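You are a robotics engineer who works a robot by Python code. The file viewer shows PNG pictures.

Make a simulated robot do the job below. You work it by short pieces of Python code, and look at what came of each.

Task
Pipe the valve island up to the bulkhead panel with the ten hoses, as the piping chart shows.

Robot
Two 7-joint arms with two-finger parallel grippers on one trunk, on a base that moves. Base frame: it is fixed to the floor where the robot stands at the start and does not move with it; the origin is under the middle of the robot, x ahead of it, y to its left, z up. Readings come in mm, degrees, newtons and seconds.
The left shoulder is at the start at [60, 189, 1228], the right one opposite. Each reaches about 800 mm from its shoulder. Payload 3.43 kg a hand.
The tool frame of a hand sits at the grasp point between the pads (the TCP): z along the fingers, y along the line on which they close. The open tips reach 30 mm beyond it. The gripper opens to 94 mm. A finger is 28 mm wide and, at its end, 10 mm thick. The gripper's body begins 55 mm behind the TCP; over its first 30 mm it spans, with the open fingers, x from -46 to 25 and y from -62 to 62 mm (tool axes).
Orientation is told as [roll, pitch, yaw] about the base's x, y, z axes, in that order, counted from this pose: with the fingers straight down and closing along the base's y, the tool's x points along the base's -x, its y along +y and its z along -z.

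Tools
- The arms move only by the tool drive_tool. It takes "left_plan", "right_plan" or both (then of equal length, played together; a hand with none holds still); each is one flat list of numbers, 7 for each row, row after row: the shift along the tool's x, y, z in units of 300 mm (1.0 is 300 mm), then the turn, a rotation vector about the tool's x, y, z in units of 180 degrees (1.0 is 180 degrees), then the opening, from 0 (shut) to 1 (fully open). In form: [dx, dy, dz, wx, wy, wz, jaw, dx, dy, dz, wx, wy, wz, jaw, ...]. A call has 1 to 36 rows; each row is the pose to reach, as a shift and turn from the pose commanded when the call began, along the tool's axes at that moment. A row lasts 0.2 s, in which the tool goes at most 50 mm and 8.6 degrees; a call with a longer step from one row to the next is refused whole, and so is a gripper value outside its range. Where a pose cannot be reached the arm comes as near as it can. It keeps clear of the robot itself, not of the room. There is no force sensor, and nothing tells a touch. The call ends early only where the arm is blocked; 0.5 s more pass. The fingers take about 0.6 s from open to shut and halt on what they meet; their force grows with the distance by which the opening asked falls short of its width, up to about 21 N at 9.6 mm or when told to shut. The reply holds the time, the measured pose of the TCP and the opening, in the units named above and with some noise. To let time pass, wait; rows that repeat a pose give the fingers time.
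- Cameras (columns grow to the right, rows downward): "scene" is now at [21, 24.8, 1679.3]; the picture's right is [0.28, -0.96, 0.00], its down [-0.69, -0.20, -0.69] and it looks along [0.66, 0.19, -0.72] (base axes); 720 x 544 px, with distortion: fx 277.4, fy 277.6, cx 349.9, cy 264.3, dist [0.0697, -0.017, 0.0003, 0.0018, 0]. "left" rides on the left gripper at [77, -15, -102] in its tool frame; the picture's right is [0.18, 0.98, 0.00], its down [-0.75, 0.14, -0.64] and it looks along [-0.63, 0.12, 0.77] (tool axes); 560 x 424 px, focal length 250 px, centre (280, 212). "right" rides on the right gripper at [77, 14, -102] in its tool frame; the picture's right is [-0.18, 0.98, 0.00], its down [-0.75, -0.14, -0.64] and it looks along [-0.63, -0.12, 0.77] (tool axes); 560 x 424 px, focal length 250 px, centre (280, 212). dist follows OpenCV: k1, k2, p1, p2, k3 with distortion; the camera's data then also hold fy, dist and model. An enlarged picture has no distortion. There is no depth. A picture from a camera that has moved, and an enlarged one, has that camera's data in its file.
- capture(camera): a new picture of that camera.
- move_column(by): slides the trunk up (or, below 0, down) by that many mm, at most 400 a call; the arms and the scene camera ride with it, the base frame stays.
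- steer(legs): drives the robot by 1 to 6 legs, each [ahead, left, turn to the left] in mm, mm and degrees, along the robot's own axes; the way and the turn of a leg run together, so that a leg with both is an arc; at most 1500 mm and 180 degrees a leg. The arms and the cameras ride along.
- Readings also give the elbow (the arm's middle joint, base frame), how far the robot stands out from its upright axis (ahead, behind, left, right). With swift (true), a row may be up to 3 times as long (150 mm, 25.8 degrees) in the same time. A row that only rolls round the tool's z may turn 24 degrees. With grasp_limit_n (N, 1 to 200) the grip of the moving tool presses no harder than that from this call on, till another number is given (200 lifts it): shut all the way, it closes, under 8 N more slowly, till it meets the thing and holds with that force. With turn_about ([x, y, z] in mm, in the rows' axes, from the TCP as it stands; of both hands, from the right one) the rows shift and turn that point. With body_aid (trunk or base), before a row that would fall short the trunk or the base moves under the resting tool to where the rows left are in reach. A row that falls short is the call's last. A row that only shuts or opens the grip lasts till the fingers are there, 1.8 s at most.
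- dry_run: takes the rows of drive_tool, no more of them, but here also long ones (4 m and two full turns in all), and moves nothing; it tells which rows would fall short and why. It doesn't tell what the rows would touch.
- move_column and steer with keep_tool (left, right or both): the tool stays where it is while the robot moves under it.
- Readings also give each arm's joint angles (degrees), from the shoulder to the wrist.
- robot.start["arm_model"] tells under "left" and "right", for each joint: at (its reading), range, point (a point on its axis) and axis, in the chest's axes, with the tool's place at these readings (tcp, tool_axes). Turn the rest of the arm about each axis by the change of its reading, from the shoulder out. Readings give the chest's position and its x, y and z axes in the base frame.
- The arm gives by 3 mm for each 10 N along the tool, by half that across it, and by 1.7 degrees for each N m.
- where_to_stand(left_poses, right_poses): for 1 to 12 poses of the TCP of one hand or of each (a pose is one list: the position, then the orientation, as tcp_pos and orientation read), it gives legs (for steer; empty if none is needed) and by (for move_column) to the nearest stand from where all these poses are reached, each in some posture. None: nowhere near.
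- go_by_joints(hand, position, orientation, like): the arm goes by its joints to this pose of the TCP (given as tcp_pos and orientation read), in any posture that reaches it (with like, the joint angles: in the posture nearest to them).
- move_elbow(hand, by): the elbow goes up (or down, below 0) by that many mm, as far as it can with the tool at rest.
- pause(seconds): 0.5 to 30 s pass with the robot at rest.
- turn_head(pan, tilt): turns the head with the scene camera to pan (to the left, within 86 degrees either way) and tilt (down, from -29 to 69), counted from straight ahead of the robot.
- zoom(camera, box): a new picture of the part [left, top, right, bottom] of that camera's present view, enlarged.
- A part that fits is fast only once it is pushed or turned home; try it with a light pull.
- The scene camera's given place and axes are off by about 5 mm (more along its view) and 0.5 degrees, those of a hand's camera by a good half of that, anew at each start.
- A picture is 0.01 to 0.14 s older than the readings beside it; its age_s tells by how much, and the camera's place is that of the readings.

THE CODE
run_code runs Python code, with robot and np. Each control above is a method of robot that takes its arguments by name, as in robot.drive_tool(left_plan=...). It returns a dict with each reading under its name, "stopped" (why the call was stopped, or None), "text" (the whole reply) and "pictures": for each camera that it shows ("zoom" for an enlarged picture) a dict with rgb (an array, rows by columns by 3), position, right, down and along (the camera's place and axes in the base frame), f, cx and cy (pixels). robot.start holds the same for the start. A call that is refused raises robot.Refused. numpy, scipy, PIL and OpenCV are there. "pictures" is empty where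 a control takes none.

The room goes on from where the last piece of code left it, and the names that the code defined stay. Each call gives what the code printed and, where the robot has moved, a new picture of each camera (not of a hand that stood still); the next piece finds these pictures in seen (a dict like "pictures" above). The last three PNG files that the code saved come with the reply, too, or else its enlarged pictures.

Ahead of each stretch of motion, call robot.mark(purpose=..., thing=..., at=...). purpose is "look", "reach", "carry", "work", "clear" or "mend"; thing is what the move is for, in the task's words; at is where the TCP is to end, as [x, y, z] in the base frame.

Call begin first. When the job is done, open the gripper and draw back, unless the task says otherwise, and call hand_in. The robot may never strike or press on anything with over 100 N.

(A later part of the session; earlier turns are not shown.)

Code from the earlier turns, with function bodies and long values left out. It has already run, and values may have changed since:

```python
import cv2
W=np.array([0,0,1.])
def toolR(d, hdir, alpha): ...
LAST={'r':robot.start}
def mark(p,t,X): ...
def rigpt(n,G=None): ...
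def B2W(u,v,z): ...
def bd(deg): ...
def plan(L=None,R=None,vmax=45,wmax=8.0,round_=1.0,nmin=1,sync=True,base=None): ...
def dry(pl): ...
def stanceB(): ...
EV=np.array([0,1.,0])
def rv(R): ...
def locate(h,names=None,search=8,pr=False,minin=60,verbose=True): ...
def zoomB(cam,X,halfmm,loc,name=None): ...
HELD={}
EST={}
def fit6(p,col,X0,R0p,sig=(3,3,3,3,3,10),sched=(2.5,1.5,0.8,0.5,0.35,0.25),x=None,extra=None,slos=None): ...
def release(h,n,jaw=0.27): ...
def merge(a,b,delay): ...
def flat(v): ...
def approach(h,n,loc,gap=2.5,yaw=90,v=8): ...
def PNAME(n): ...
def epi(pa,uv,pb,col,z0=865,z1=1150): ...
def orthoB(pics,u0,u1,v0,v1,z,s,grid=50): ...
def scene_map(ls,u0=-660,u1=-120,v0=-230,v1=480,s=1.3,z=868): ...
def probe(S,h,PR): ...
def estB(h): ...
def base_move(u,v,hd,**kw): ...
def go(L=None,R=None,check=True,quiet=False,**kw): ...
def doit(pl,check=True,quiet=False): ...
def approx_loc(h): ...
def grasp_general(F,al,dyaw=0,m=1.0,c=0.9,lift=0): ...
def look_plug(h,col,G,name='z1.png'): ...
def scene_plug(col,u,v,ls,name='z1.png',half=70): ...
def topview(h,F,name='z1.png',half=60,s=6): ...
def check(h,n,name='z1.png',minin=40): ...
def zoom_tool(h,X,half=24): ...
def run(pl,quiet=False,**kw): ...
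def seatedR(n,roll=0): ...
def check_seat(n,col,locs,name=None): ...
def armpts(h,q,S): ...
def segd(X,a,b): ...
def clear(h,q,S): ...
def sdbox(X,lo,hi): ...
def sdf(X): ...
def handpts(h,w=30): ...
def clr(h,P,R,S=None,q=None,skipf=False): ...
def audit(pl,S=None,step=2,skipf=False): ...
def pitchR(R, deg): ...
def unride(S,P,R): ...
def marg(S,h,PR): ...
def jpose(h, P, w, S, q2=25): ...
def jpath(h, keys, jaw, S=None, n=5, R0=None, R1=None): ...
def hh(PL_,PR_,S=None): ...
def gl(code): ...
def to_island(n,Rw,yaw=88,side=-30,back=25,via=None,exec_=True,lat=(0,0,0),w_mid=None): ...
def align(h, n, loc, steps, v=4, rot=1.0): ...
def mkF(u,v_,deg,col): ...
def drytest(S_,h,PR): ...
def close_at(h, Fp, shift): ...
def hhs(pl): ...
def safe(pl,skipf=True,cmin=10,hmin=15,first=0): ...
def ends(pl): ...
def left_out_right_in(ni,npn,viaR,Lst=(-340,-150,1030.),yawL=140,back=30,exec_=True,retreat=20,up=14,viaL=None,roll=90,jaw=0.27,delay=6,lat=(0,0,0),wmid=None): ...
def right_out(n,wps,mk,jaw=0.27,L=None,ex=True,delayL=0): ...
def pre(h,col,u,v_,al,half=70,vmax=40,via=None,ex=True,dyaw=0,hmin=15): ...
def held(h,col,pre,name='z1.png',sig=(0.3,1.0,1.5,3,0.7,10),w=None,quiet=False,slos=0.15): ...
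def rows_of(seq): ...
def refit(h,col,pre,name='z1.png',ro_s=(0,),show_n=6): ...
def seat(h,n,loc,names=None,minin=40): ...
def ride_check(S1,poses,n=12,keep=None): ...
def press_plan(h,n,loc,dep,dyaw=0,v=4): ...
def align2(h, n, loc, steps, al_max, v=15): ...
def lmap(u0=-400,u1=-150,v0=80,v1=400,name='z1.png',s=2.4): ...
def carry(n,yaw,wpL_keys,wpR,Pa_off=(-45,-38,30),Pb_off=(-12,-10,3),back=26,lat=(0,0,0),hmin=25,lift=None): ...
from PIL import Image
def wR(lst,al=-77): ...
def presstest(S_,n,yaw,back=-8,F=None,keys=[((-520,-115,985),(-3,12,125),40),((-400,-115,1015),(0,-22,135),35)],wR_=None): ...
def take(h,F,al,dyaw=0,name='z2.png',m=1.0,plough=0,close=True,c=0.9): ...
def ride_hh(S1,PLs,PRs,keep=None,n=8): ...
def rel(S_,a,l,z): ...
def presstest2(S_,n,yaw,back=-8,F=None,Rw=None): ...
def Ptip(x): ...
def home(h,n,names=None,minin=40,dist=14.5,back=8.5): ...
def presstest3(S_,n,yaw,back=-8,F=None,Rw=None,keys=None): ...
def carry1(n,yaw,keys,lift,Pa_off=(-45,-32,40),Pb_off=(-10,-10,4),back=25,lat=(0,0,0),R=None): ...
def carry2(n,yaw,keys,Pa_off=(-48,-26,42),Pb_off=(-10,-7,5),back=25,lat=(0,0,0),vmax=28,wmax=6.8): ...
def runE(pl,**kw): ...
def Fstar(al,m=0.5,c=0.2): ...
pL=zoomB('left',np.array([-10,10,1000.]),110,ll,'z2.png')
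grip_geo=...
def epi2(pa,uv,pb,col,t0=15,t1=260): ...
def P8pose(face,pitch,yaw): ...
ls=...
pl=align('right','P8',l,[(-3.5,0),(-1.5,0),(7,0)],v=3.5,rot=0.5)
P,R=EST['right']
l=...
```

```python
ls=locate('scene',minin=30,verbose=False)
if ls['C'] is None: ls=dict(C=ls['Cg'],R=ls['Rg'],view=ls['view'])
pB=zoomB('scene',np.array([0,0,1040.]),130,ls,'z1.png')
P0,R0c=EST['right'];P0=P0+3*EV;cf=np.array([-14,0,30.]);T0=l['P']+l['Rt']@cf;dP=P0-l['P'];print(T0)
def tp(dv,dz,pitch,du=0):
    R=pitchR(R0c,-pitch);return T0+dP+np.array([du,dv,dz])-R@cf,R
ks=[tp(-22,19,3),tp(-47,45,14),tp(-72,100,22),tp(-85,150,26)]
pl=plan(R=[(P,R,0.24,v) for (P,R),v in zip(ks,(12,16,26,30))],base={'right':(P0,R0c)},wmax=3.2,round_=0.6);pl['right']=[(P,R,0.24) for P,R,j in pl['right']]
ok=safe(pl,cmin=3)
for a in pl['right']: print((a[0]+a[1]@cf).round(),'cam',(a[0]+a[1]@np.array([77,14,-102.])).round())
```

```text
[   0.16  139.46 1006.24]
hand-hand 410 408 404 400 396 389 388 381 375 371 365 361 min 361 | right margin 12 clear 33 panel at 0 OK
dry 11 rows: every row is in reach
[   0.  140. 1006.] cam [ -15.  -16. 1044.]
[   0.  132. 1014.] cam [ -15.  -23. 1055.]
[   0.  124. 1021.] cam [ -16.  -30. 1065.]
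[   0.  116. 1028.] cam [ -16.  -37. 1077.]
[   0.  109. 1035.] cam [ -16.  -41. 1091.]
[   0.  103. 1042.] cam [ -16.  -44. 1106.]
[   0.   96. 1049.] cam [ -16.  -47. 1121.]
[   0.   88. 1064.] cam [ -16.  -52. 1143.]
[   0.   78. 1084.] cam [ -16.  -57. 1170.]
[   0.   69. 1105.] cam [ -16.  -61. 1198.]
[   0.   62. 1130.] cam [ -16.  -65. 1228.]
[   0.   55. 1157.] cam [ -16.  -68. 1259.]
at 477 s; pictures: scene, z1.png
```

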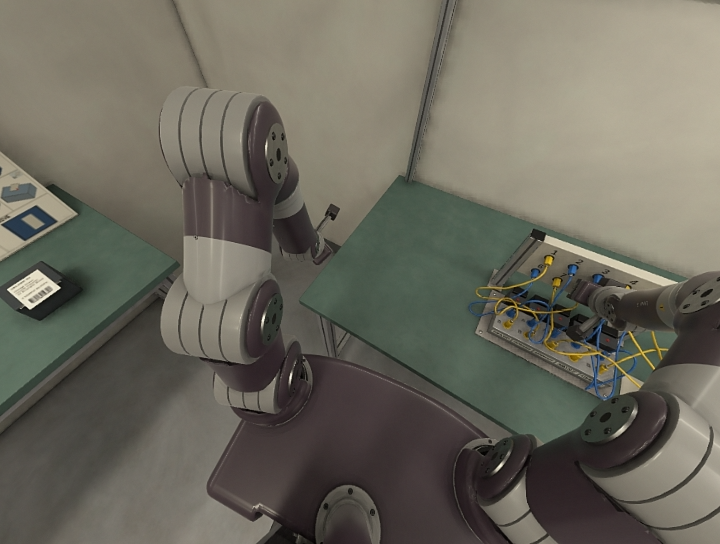

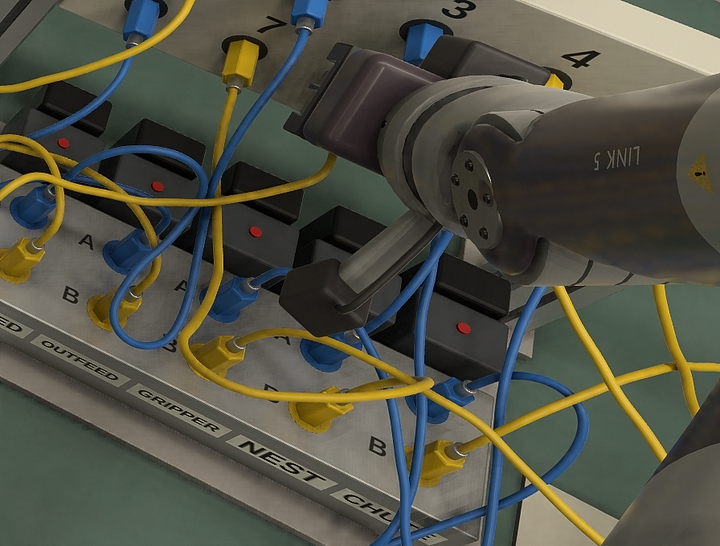

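```python
if ok:
    mark('clear','hose in bulkhead port 8',B2W(*pl['right'][-1][0]));release('right','P8',0.24);runE(pl)
    lr=locate('right',minin=30)
    COL={'P1':'y','P2':'b','P3':'b','P4':'y','P5':'y','P6':'b','P7':'y','P8':'y','P9':'b','P10':'b'}
    ims=[cv2.resize(check_seat(n,c_,[('right',lr)]),(336,254),interpolation=cv2.INTER_AREA) for n,c_ in COL.items()]
    Image.fromarray(np.vstack([np.hstack(ims[:5]),np.hstack(ims[5:])])).save('z1.png')
    ls=locate('scene',minin=30,verbose=False);pB=zoomB('scene',np.array([-20,40,990.]),190,ls,'z2.png')
```

```text
left B [-620.51 -134.72 1057.9 ] o [-28.4, 26.7, -144.6] w 30.0 q [ 13.   9.  21. 138.   6. -26. 134.]
right B [  -2.14   35.7  1178.9 ] o [-0.2, -16.0, 58.4] w 22.9 q [ 25.  27. -18. 112.   6.  43. -18.]
base [-278.1  -482.45] 99.7 chest z 1197.0 t 481.1 stopped None
  err right [-1.92  2.15 -2.83] [0.26 0.08 0.27]
right ['P1', 'P6', 'P2', 'P7', 'A3', 'P3', 'P8', 'A4', 'P9', 'A5', 'P5', 'P10'] rms 0.004 TCP [  -0.95   33.61 1181.2 ] | -reading [ 1.19 -2.09  2.3 ] [-0.02 -0.03 -0.37] | -camgiven [ 1.42 -1.99  3.05] [-0.04 -0.11 -0.02]
P1 seat dx [ 0.21 -0.5   0.41 -0.49  0.03 55.18] n 170 score 113 med 0.039
P2 seat dx [ 0.09 -0.43  0.31 -0.35 -0.06 30.78] n 177 score 120 med 0.037
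P3 seat dx [ 0.04 -0.22  0.23  1.65 -0.9  26.41] n 164 score 101 med 0.046
P4 seat dx [-0.12  0.04 -0.05 -0.55 -0.35 -0.59] n 55 score 35 med 0.040
P5 seat dx [-0.15 -0.42  0.29 -0.8  -0.45 61.91] n 160 score 104 med 0.045
P6 seat dx [ 0.06 -0.29 -0.08 -0.69  0.18 29.24] n 172 score 124 med 0.034
P7 seat dx [ 0.1  -0.39  0.18  0.01  0.21 29.87] n 173 score 116 med 0.040
P8 seat dx [-0.   -0.49  0.19 -0.1  -0.11 30.17] n 165 score 108 med 0.045
P9 seat dx [-0.16 -0.25 -0.08  0.46 -0.18 -0.94] n 159 score 97 med 0.046
P10 seat dx [-0.09 -0.21 -0.14  0.76 -0.3  31.36] n 149 score 85 med 0.049
at 481 s; pictures: scene, right, z1.png, z2.png
```

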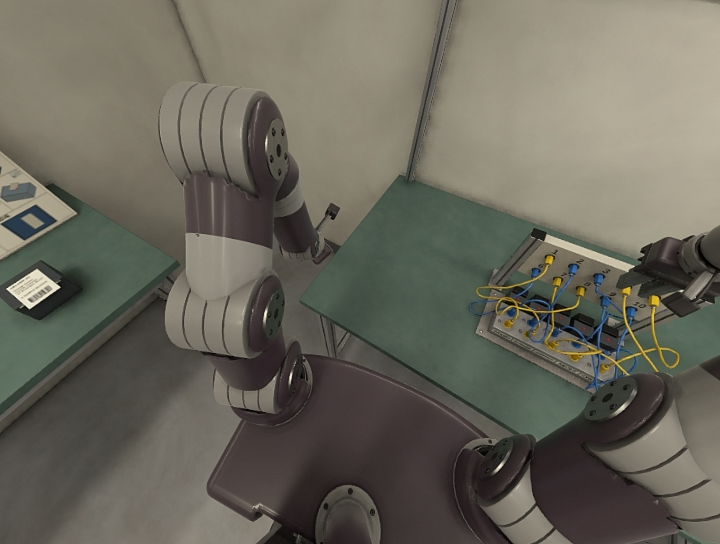

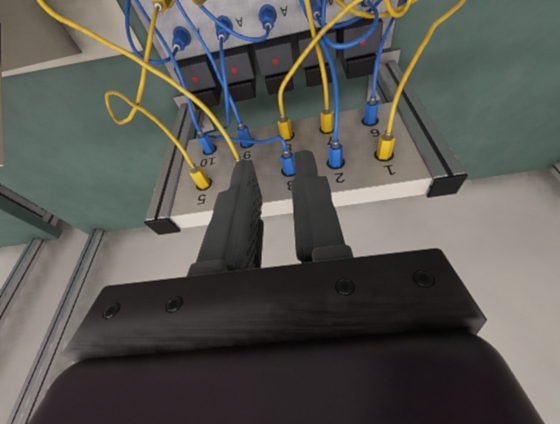

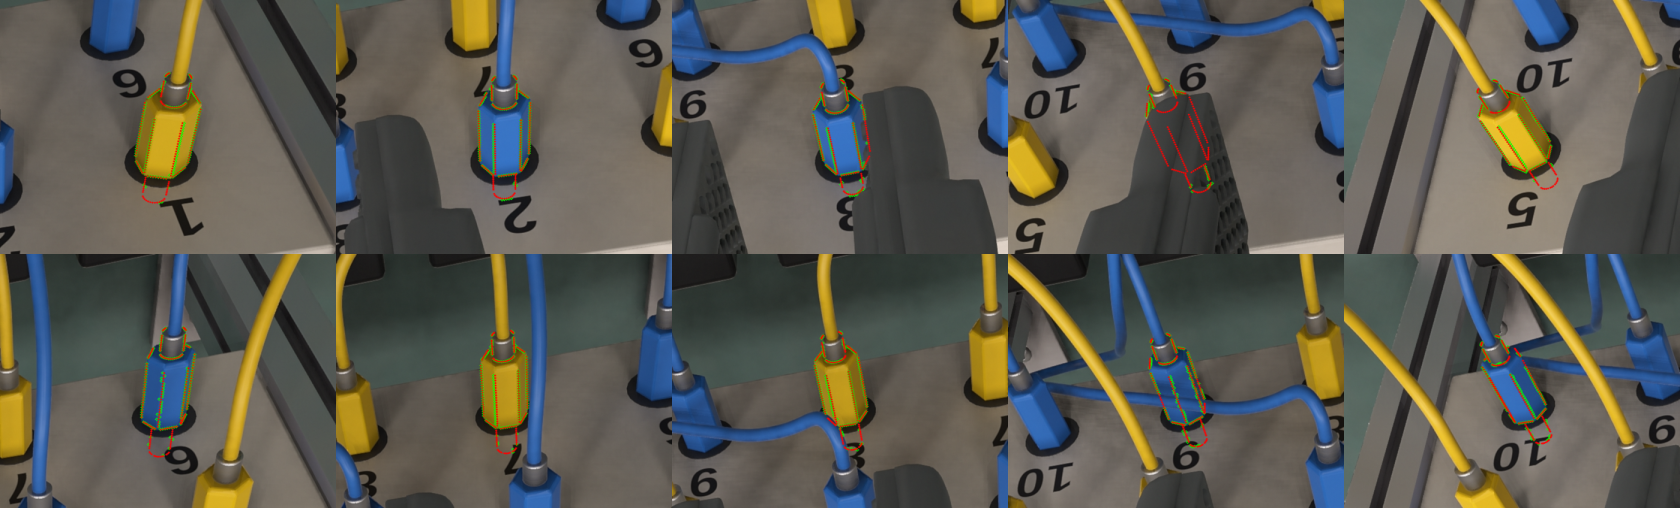

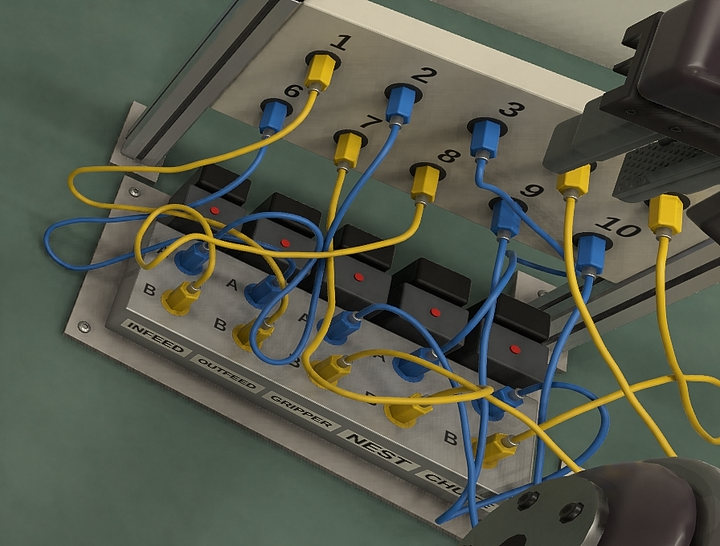

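```python
S=stanceB();Pr0,Rr0=estB('right');Pl0,Rl0=estB('left')
for P,al in(((-10,-90,1165),-72),((-30,-100,1150),-72),((-20,-70,1170),-72)):
    PR=(np.array(P,float),toolR(bd(92),W,al));print(P,marg(S,'right',PR))
    pl=plan(R=[PR+(1.0,)],L=[(Pl0,Rl0,1.0)],base={'right':(Pr0,Rr0),'left':(Pl0,Rl0)},vmax=30);ok=safe(pl,cmin=20)
    if ok: break
if ok:
    mark('clear','hands clear of the piped rig',B2W(*P));runE(pl)
    lr=locate('right',minin=30);ls=locate('scene',minin=30,verbose=False)
    ims=[cv2.resize(check_seat(r_+str(i),c_,[('right',lr),('scene',ls)]),(336,254),interpolation=cv2.INTER_AREA) for r_,c_ in(('A','b'),('B','y')) for i in range(1,6)]
    Image.fromarray(np.vstack([np.hstack(ims[:5]),np.hstack(ims[5:])])).save('z1.png')
    check_seat('P4','y',[('scene',ls)]);check_seat('P4','y',[('right',lr)])
    pB=zoomB('scene',np.array([20,30,990.]),240,ls,'z2.png');pR=zoomB('right',np.array([0,30,960.]),190,lr,'z3.png')
```

```text
(-10, -90, 1165) (np.float64(15.027002202980299), array([ 30.9 ,  -1.  ,   1.35, 131.97,  13.37,  31.75, -33.61]))
hand-hand 360 354 349 343 337 332 min 332 | left margin 17 clear 191 table at 0 | right margin 11 clear 166 panel at 0 OK
dry 5 rows: every row is in reach
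left B [-620.43 -135.61 1057.1 ] o [-28.9, 26.8, -144.7] w 94.0 q [ 13.   4.  30. 132.   7. -26. 134.]
right B [ -11.93  -88.96 1161.8 ] o [0.1, -18.3, 61.2] w 93.6 q [ 32.   7. -12. 140.  15.  29. -37.]
base [-278.1  -482.45] 99.7 chest z 1202.0 t 482.6 stopped None
  err left [-0.43 -5.61 -2.9 ] [ 0.1  -0.06  0.61]
  err right [-1.93  1.04 -3.2 ] [0.3  0.11 0.63]
right ['A1', 'B1', 'P1', 'P6', 'A2', 'B2', 'P2', 'P7', 'B3', 'P3', 'P8', 'A4', 'B4', 'P4', 'P9', 'P5', 'P10'] rms 0.005 TCP [ -11.16  -90.37 1165.39] | -reading [ 0.77 -1.41  3.59] [ 0.1   0.03 -0.38] | -camgiven [ 1.33 -1.18  2.6 ] [ 0.05 -0.1  -0.09]
A1 seat dx [-0.03 -0.41  0.14  0.32 -0.67 38.56] n 203 score 111 med 0.068
A2 seat dx [-0.24  0.3  -0.16  0.56 -0.22  9.66] n 128 score 70 med 0.069
A3 seat dx [-0.34  0.43 -0.32 -0.79 -0.29  2.4 ] n 220 score 112 med 0.075
A4 seat dx [-0.27  0.24 -0.72 -0.09 -0.58  0.93] n 123 score 60 med 0.085
A5 seat dx [-0.08  0.12 -0.59 -1.66 -0.03 32.  ] n 173 score 84 med 0.093
B1 seat dx [-0.15  0.24  0.38  0.72  0.35 71.23] n 207 score 112 med 0.069
B2 seat dx [ 0.15  0.34  0.12 -0.21 -0.49 10.69] n 184 score 103 med 0.053
B3 seat dx [-0.02 -0.16  0.25  0.56  0.02 -0.47] n 195 score 89 med 0.104
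B4 seat dx [-0.24 -0.05  0.27  0.56 -0.41 37.93] n 195 score 98 med 0.075
B5 seat dx [-0.28  0.24  0.15  0.8  -0.75  8.09] n 209 score 93 med 0.090
P4 seat dx [-0.05 -0.14 -0.24  0.26 -0.59 -1.1 ] n 165 score 93 med 0.047
P4 seat dx [ 0.16  0.35 -0.9   0.67 -0.59 -0.6 ] n 158 score 96 med 0.049
at 483 s; pictures: scene, right, left, z1.png, z2.png, z3.png
```

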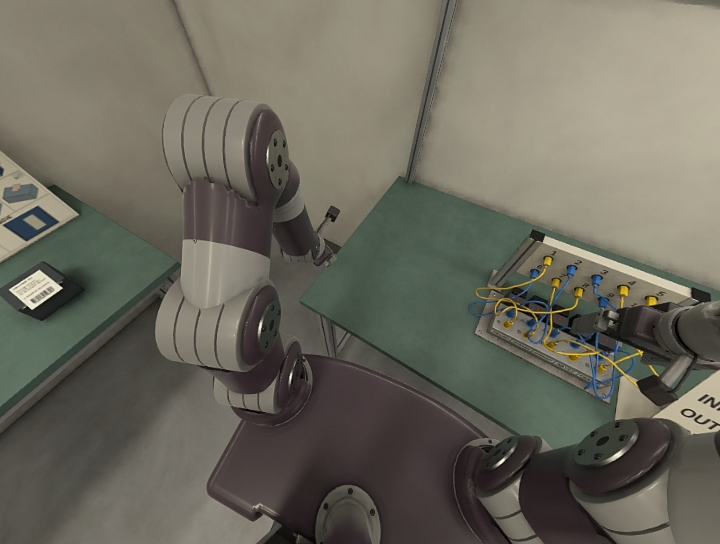

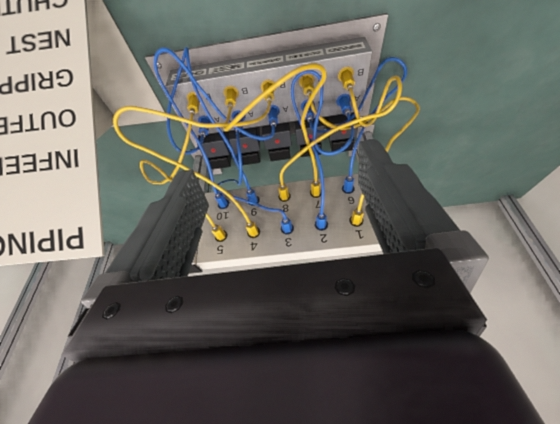

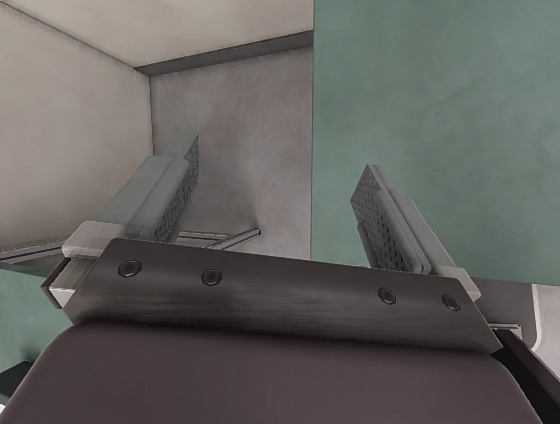

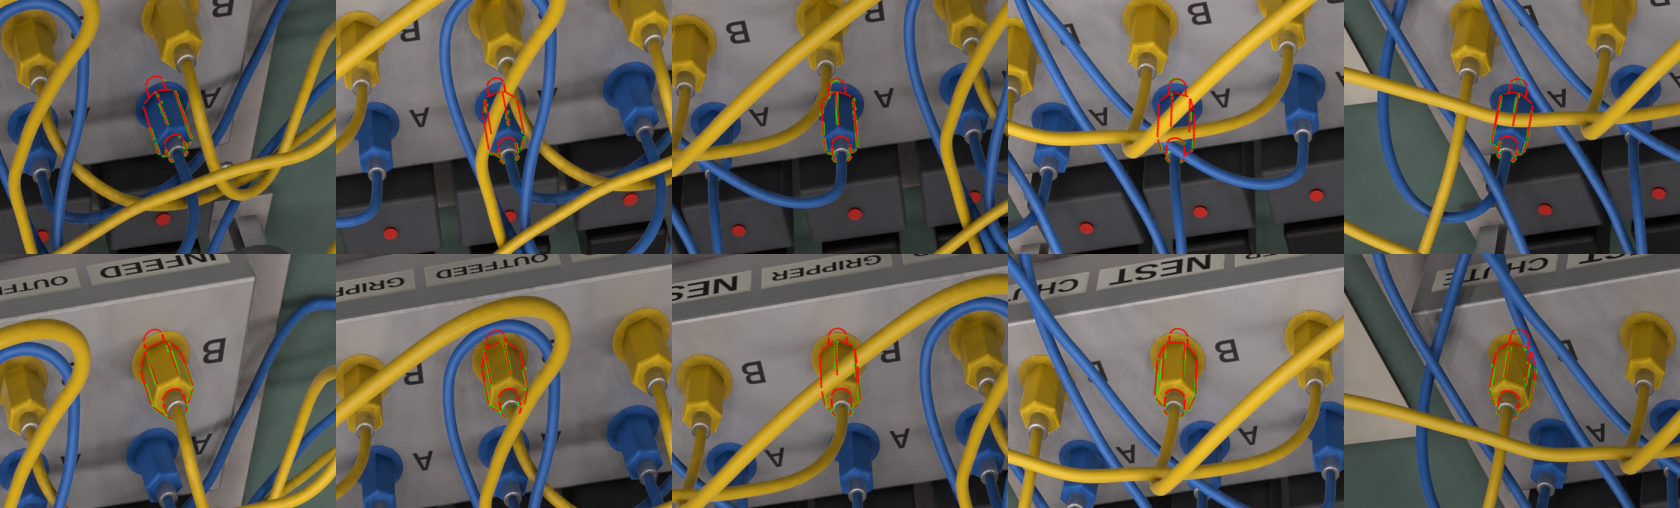

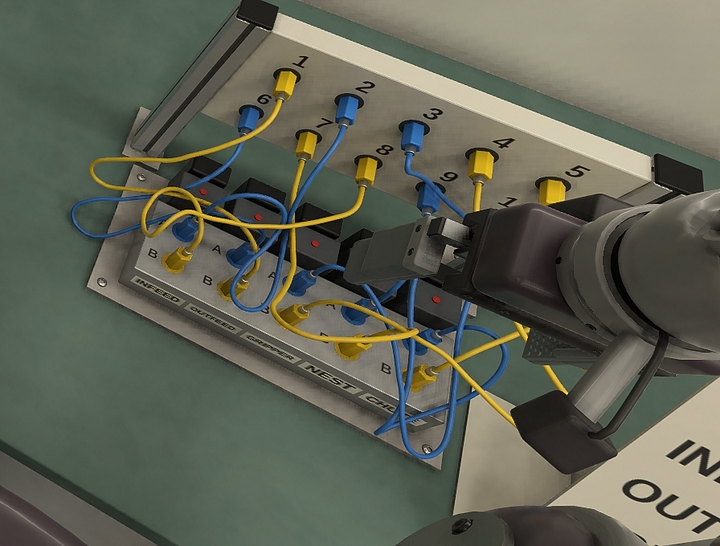

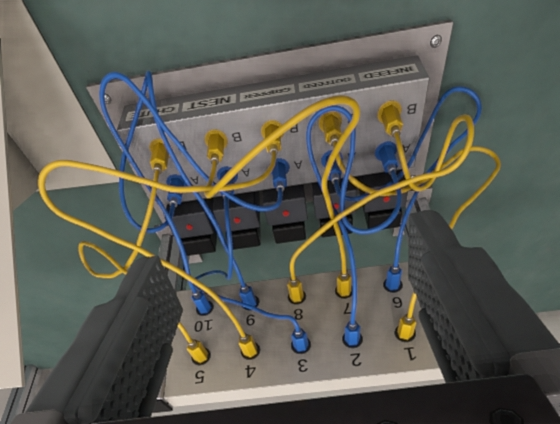

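```python
ims=[]
for n in('A3','A4','A5'):
    check_seat(n,'b',[('scene',ls)]);check_seat(n,'b',[('right',lr)])
p=zoomB('scene',rigpt('A4')+np.array([25,0,12.]),40,ls,'z1.png')
p2=zoomB('right',rigpt('A4')+np.array([25,0,12.]),45,lr,'z2.png')
Image.fromarray(pL['rgb']).resize((1120,848),Image.LANCZOS).save('z3.png')
for n in('A4','A5'):
    X0=rigpt(n);Fs=[fit6(pL,'b',X0,seatedR(n),(0.3,0.3,3,1,1,100),sched=(1.5,0.85,0.85,0.5),x=[0,0,0,0,0,ro]) for ro in(0,15,30,45)];Fk=max(Fs,key=lambda F:F['score']);print(n,'earlier left view',Fk['x'],Fk['score'])
```

```text
A3 seat dx [0.14 0.16 0.02 0.12 0.66 0.17] n 109 score 57 med 0.069
A3 seat dx [-0.26  0.25 -0.35 -0.3  -0.08  3.1 ] n 111 score 66 med 0.052
A4 seat dx [-0.11  0.03 -0.35  0.99  0.15  0.14] n 78 score 43 med 0.064
A4 seat dx [-0.1   0.06 -0.98 -0.29 -0.32  4.78] n 39 score 26 med 0.024
A5 seat dx [-0.4  -0.25 -0.08 -0.37 -0.52 33.07] n 86 score 34 med 0.125
A5 seat dx [-0.01  0.14 -0.26 -0.97  0.55 31.95] n 82 score 51 med 0.049
A4 earlier left view [ 0.39  0.33 -0.15  1.27 -1.08 58.39] 23.083983187601408
A5 earlier left view [ 0.13  0.12 -0.4  -1.26  0.28 34.87] 38.49627377643873
at 483 s; pictures: z1.png, z2.png, z3.png
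```

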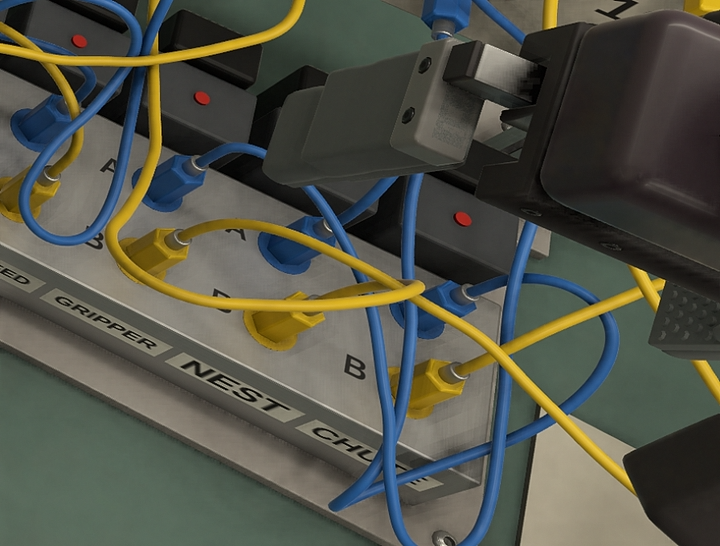

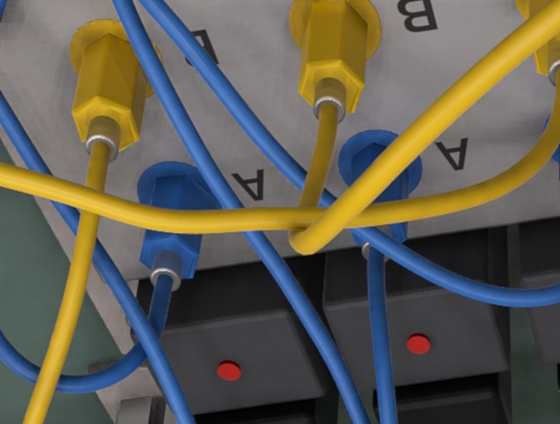

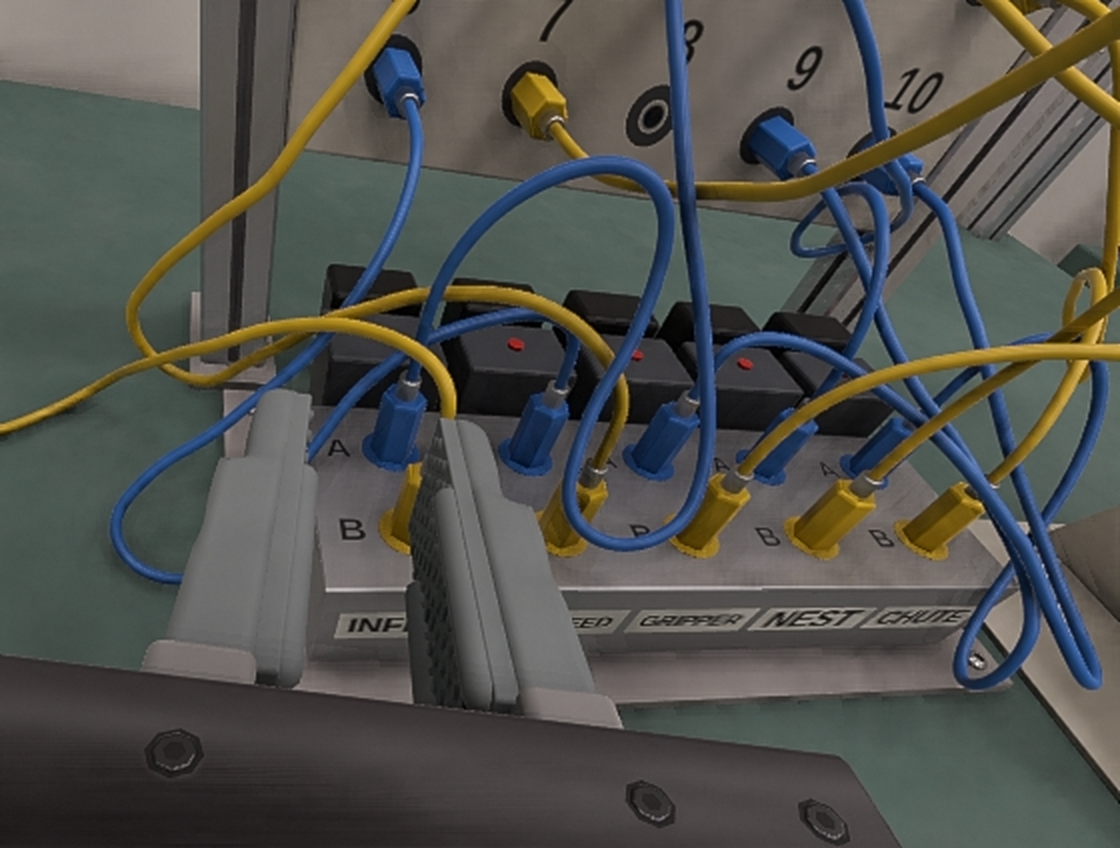

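Request:
hand_in()

```text
Handed in.
```

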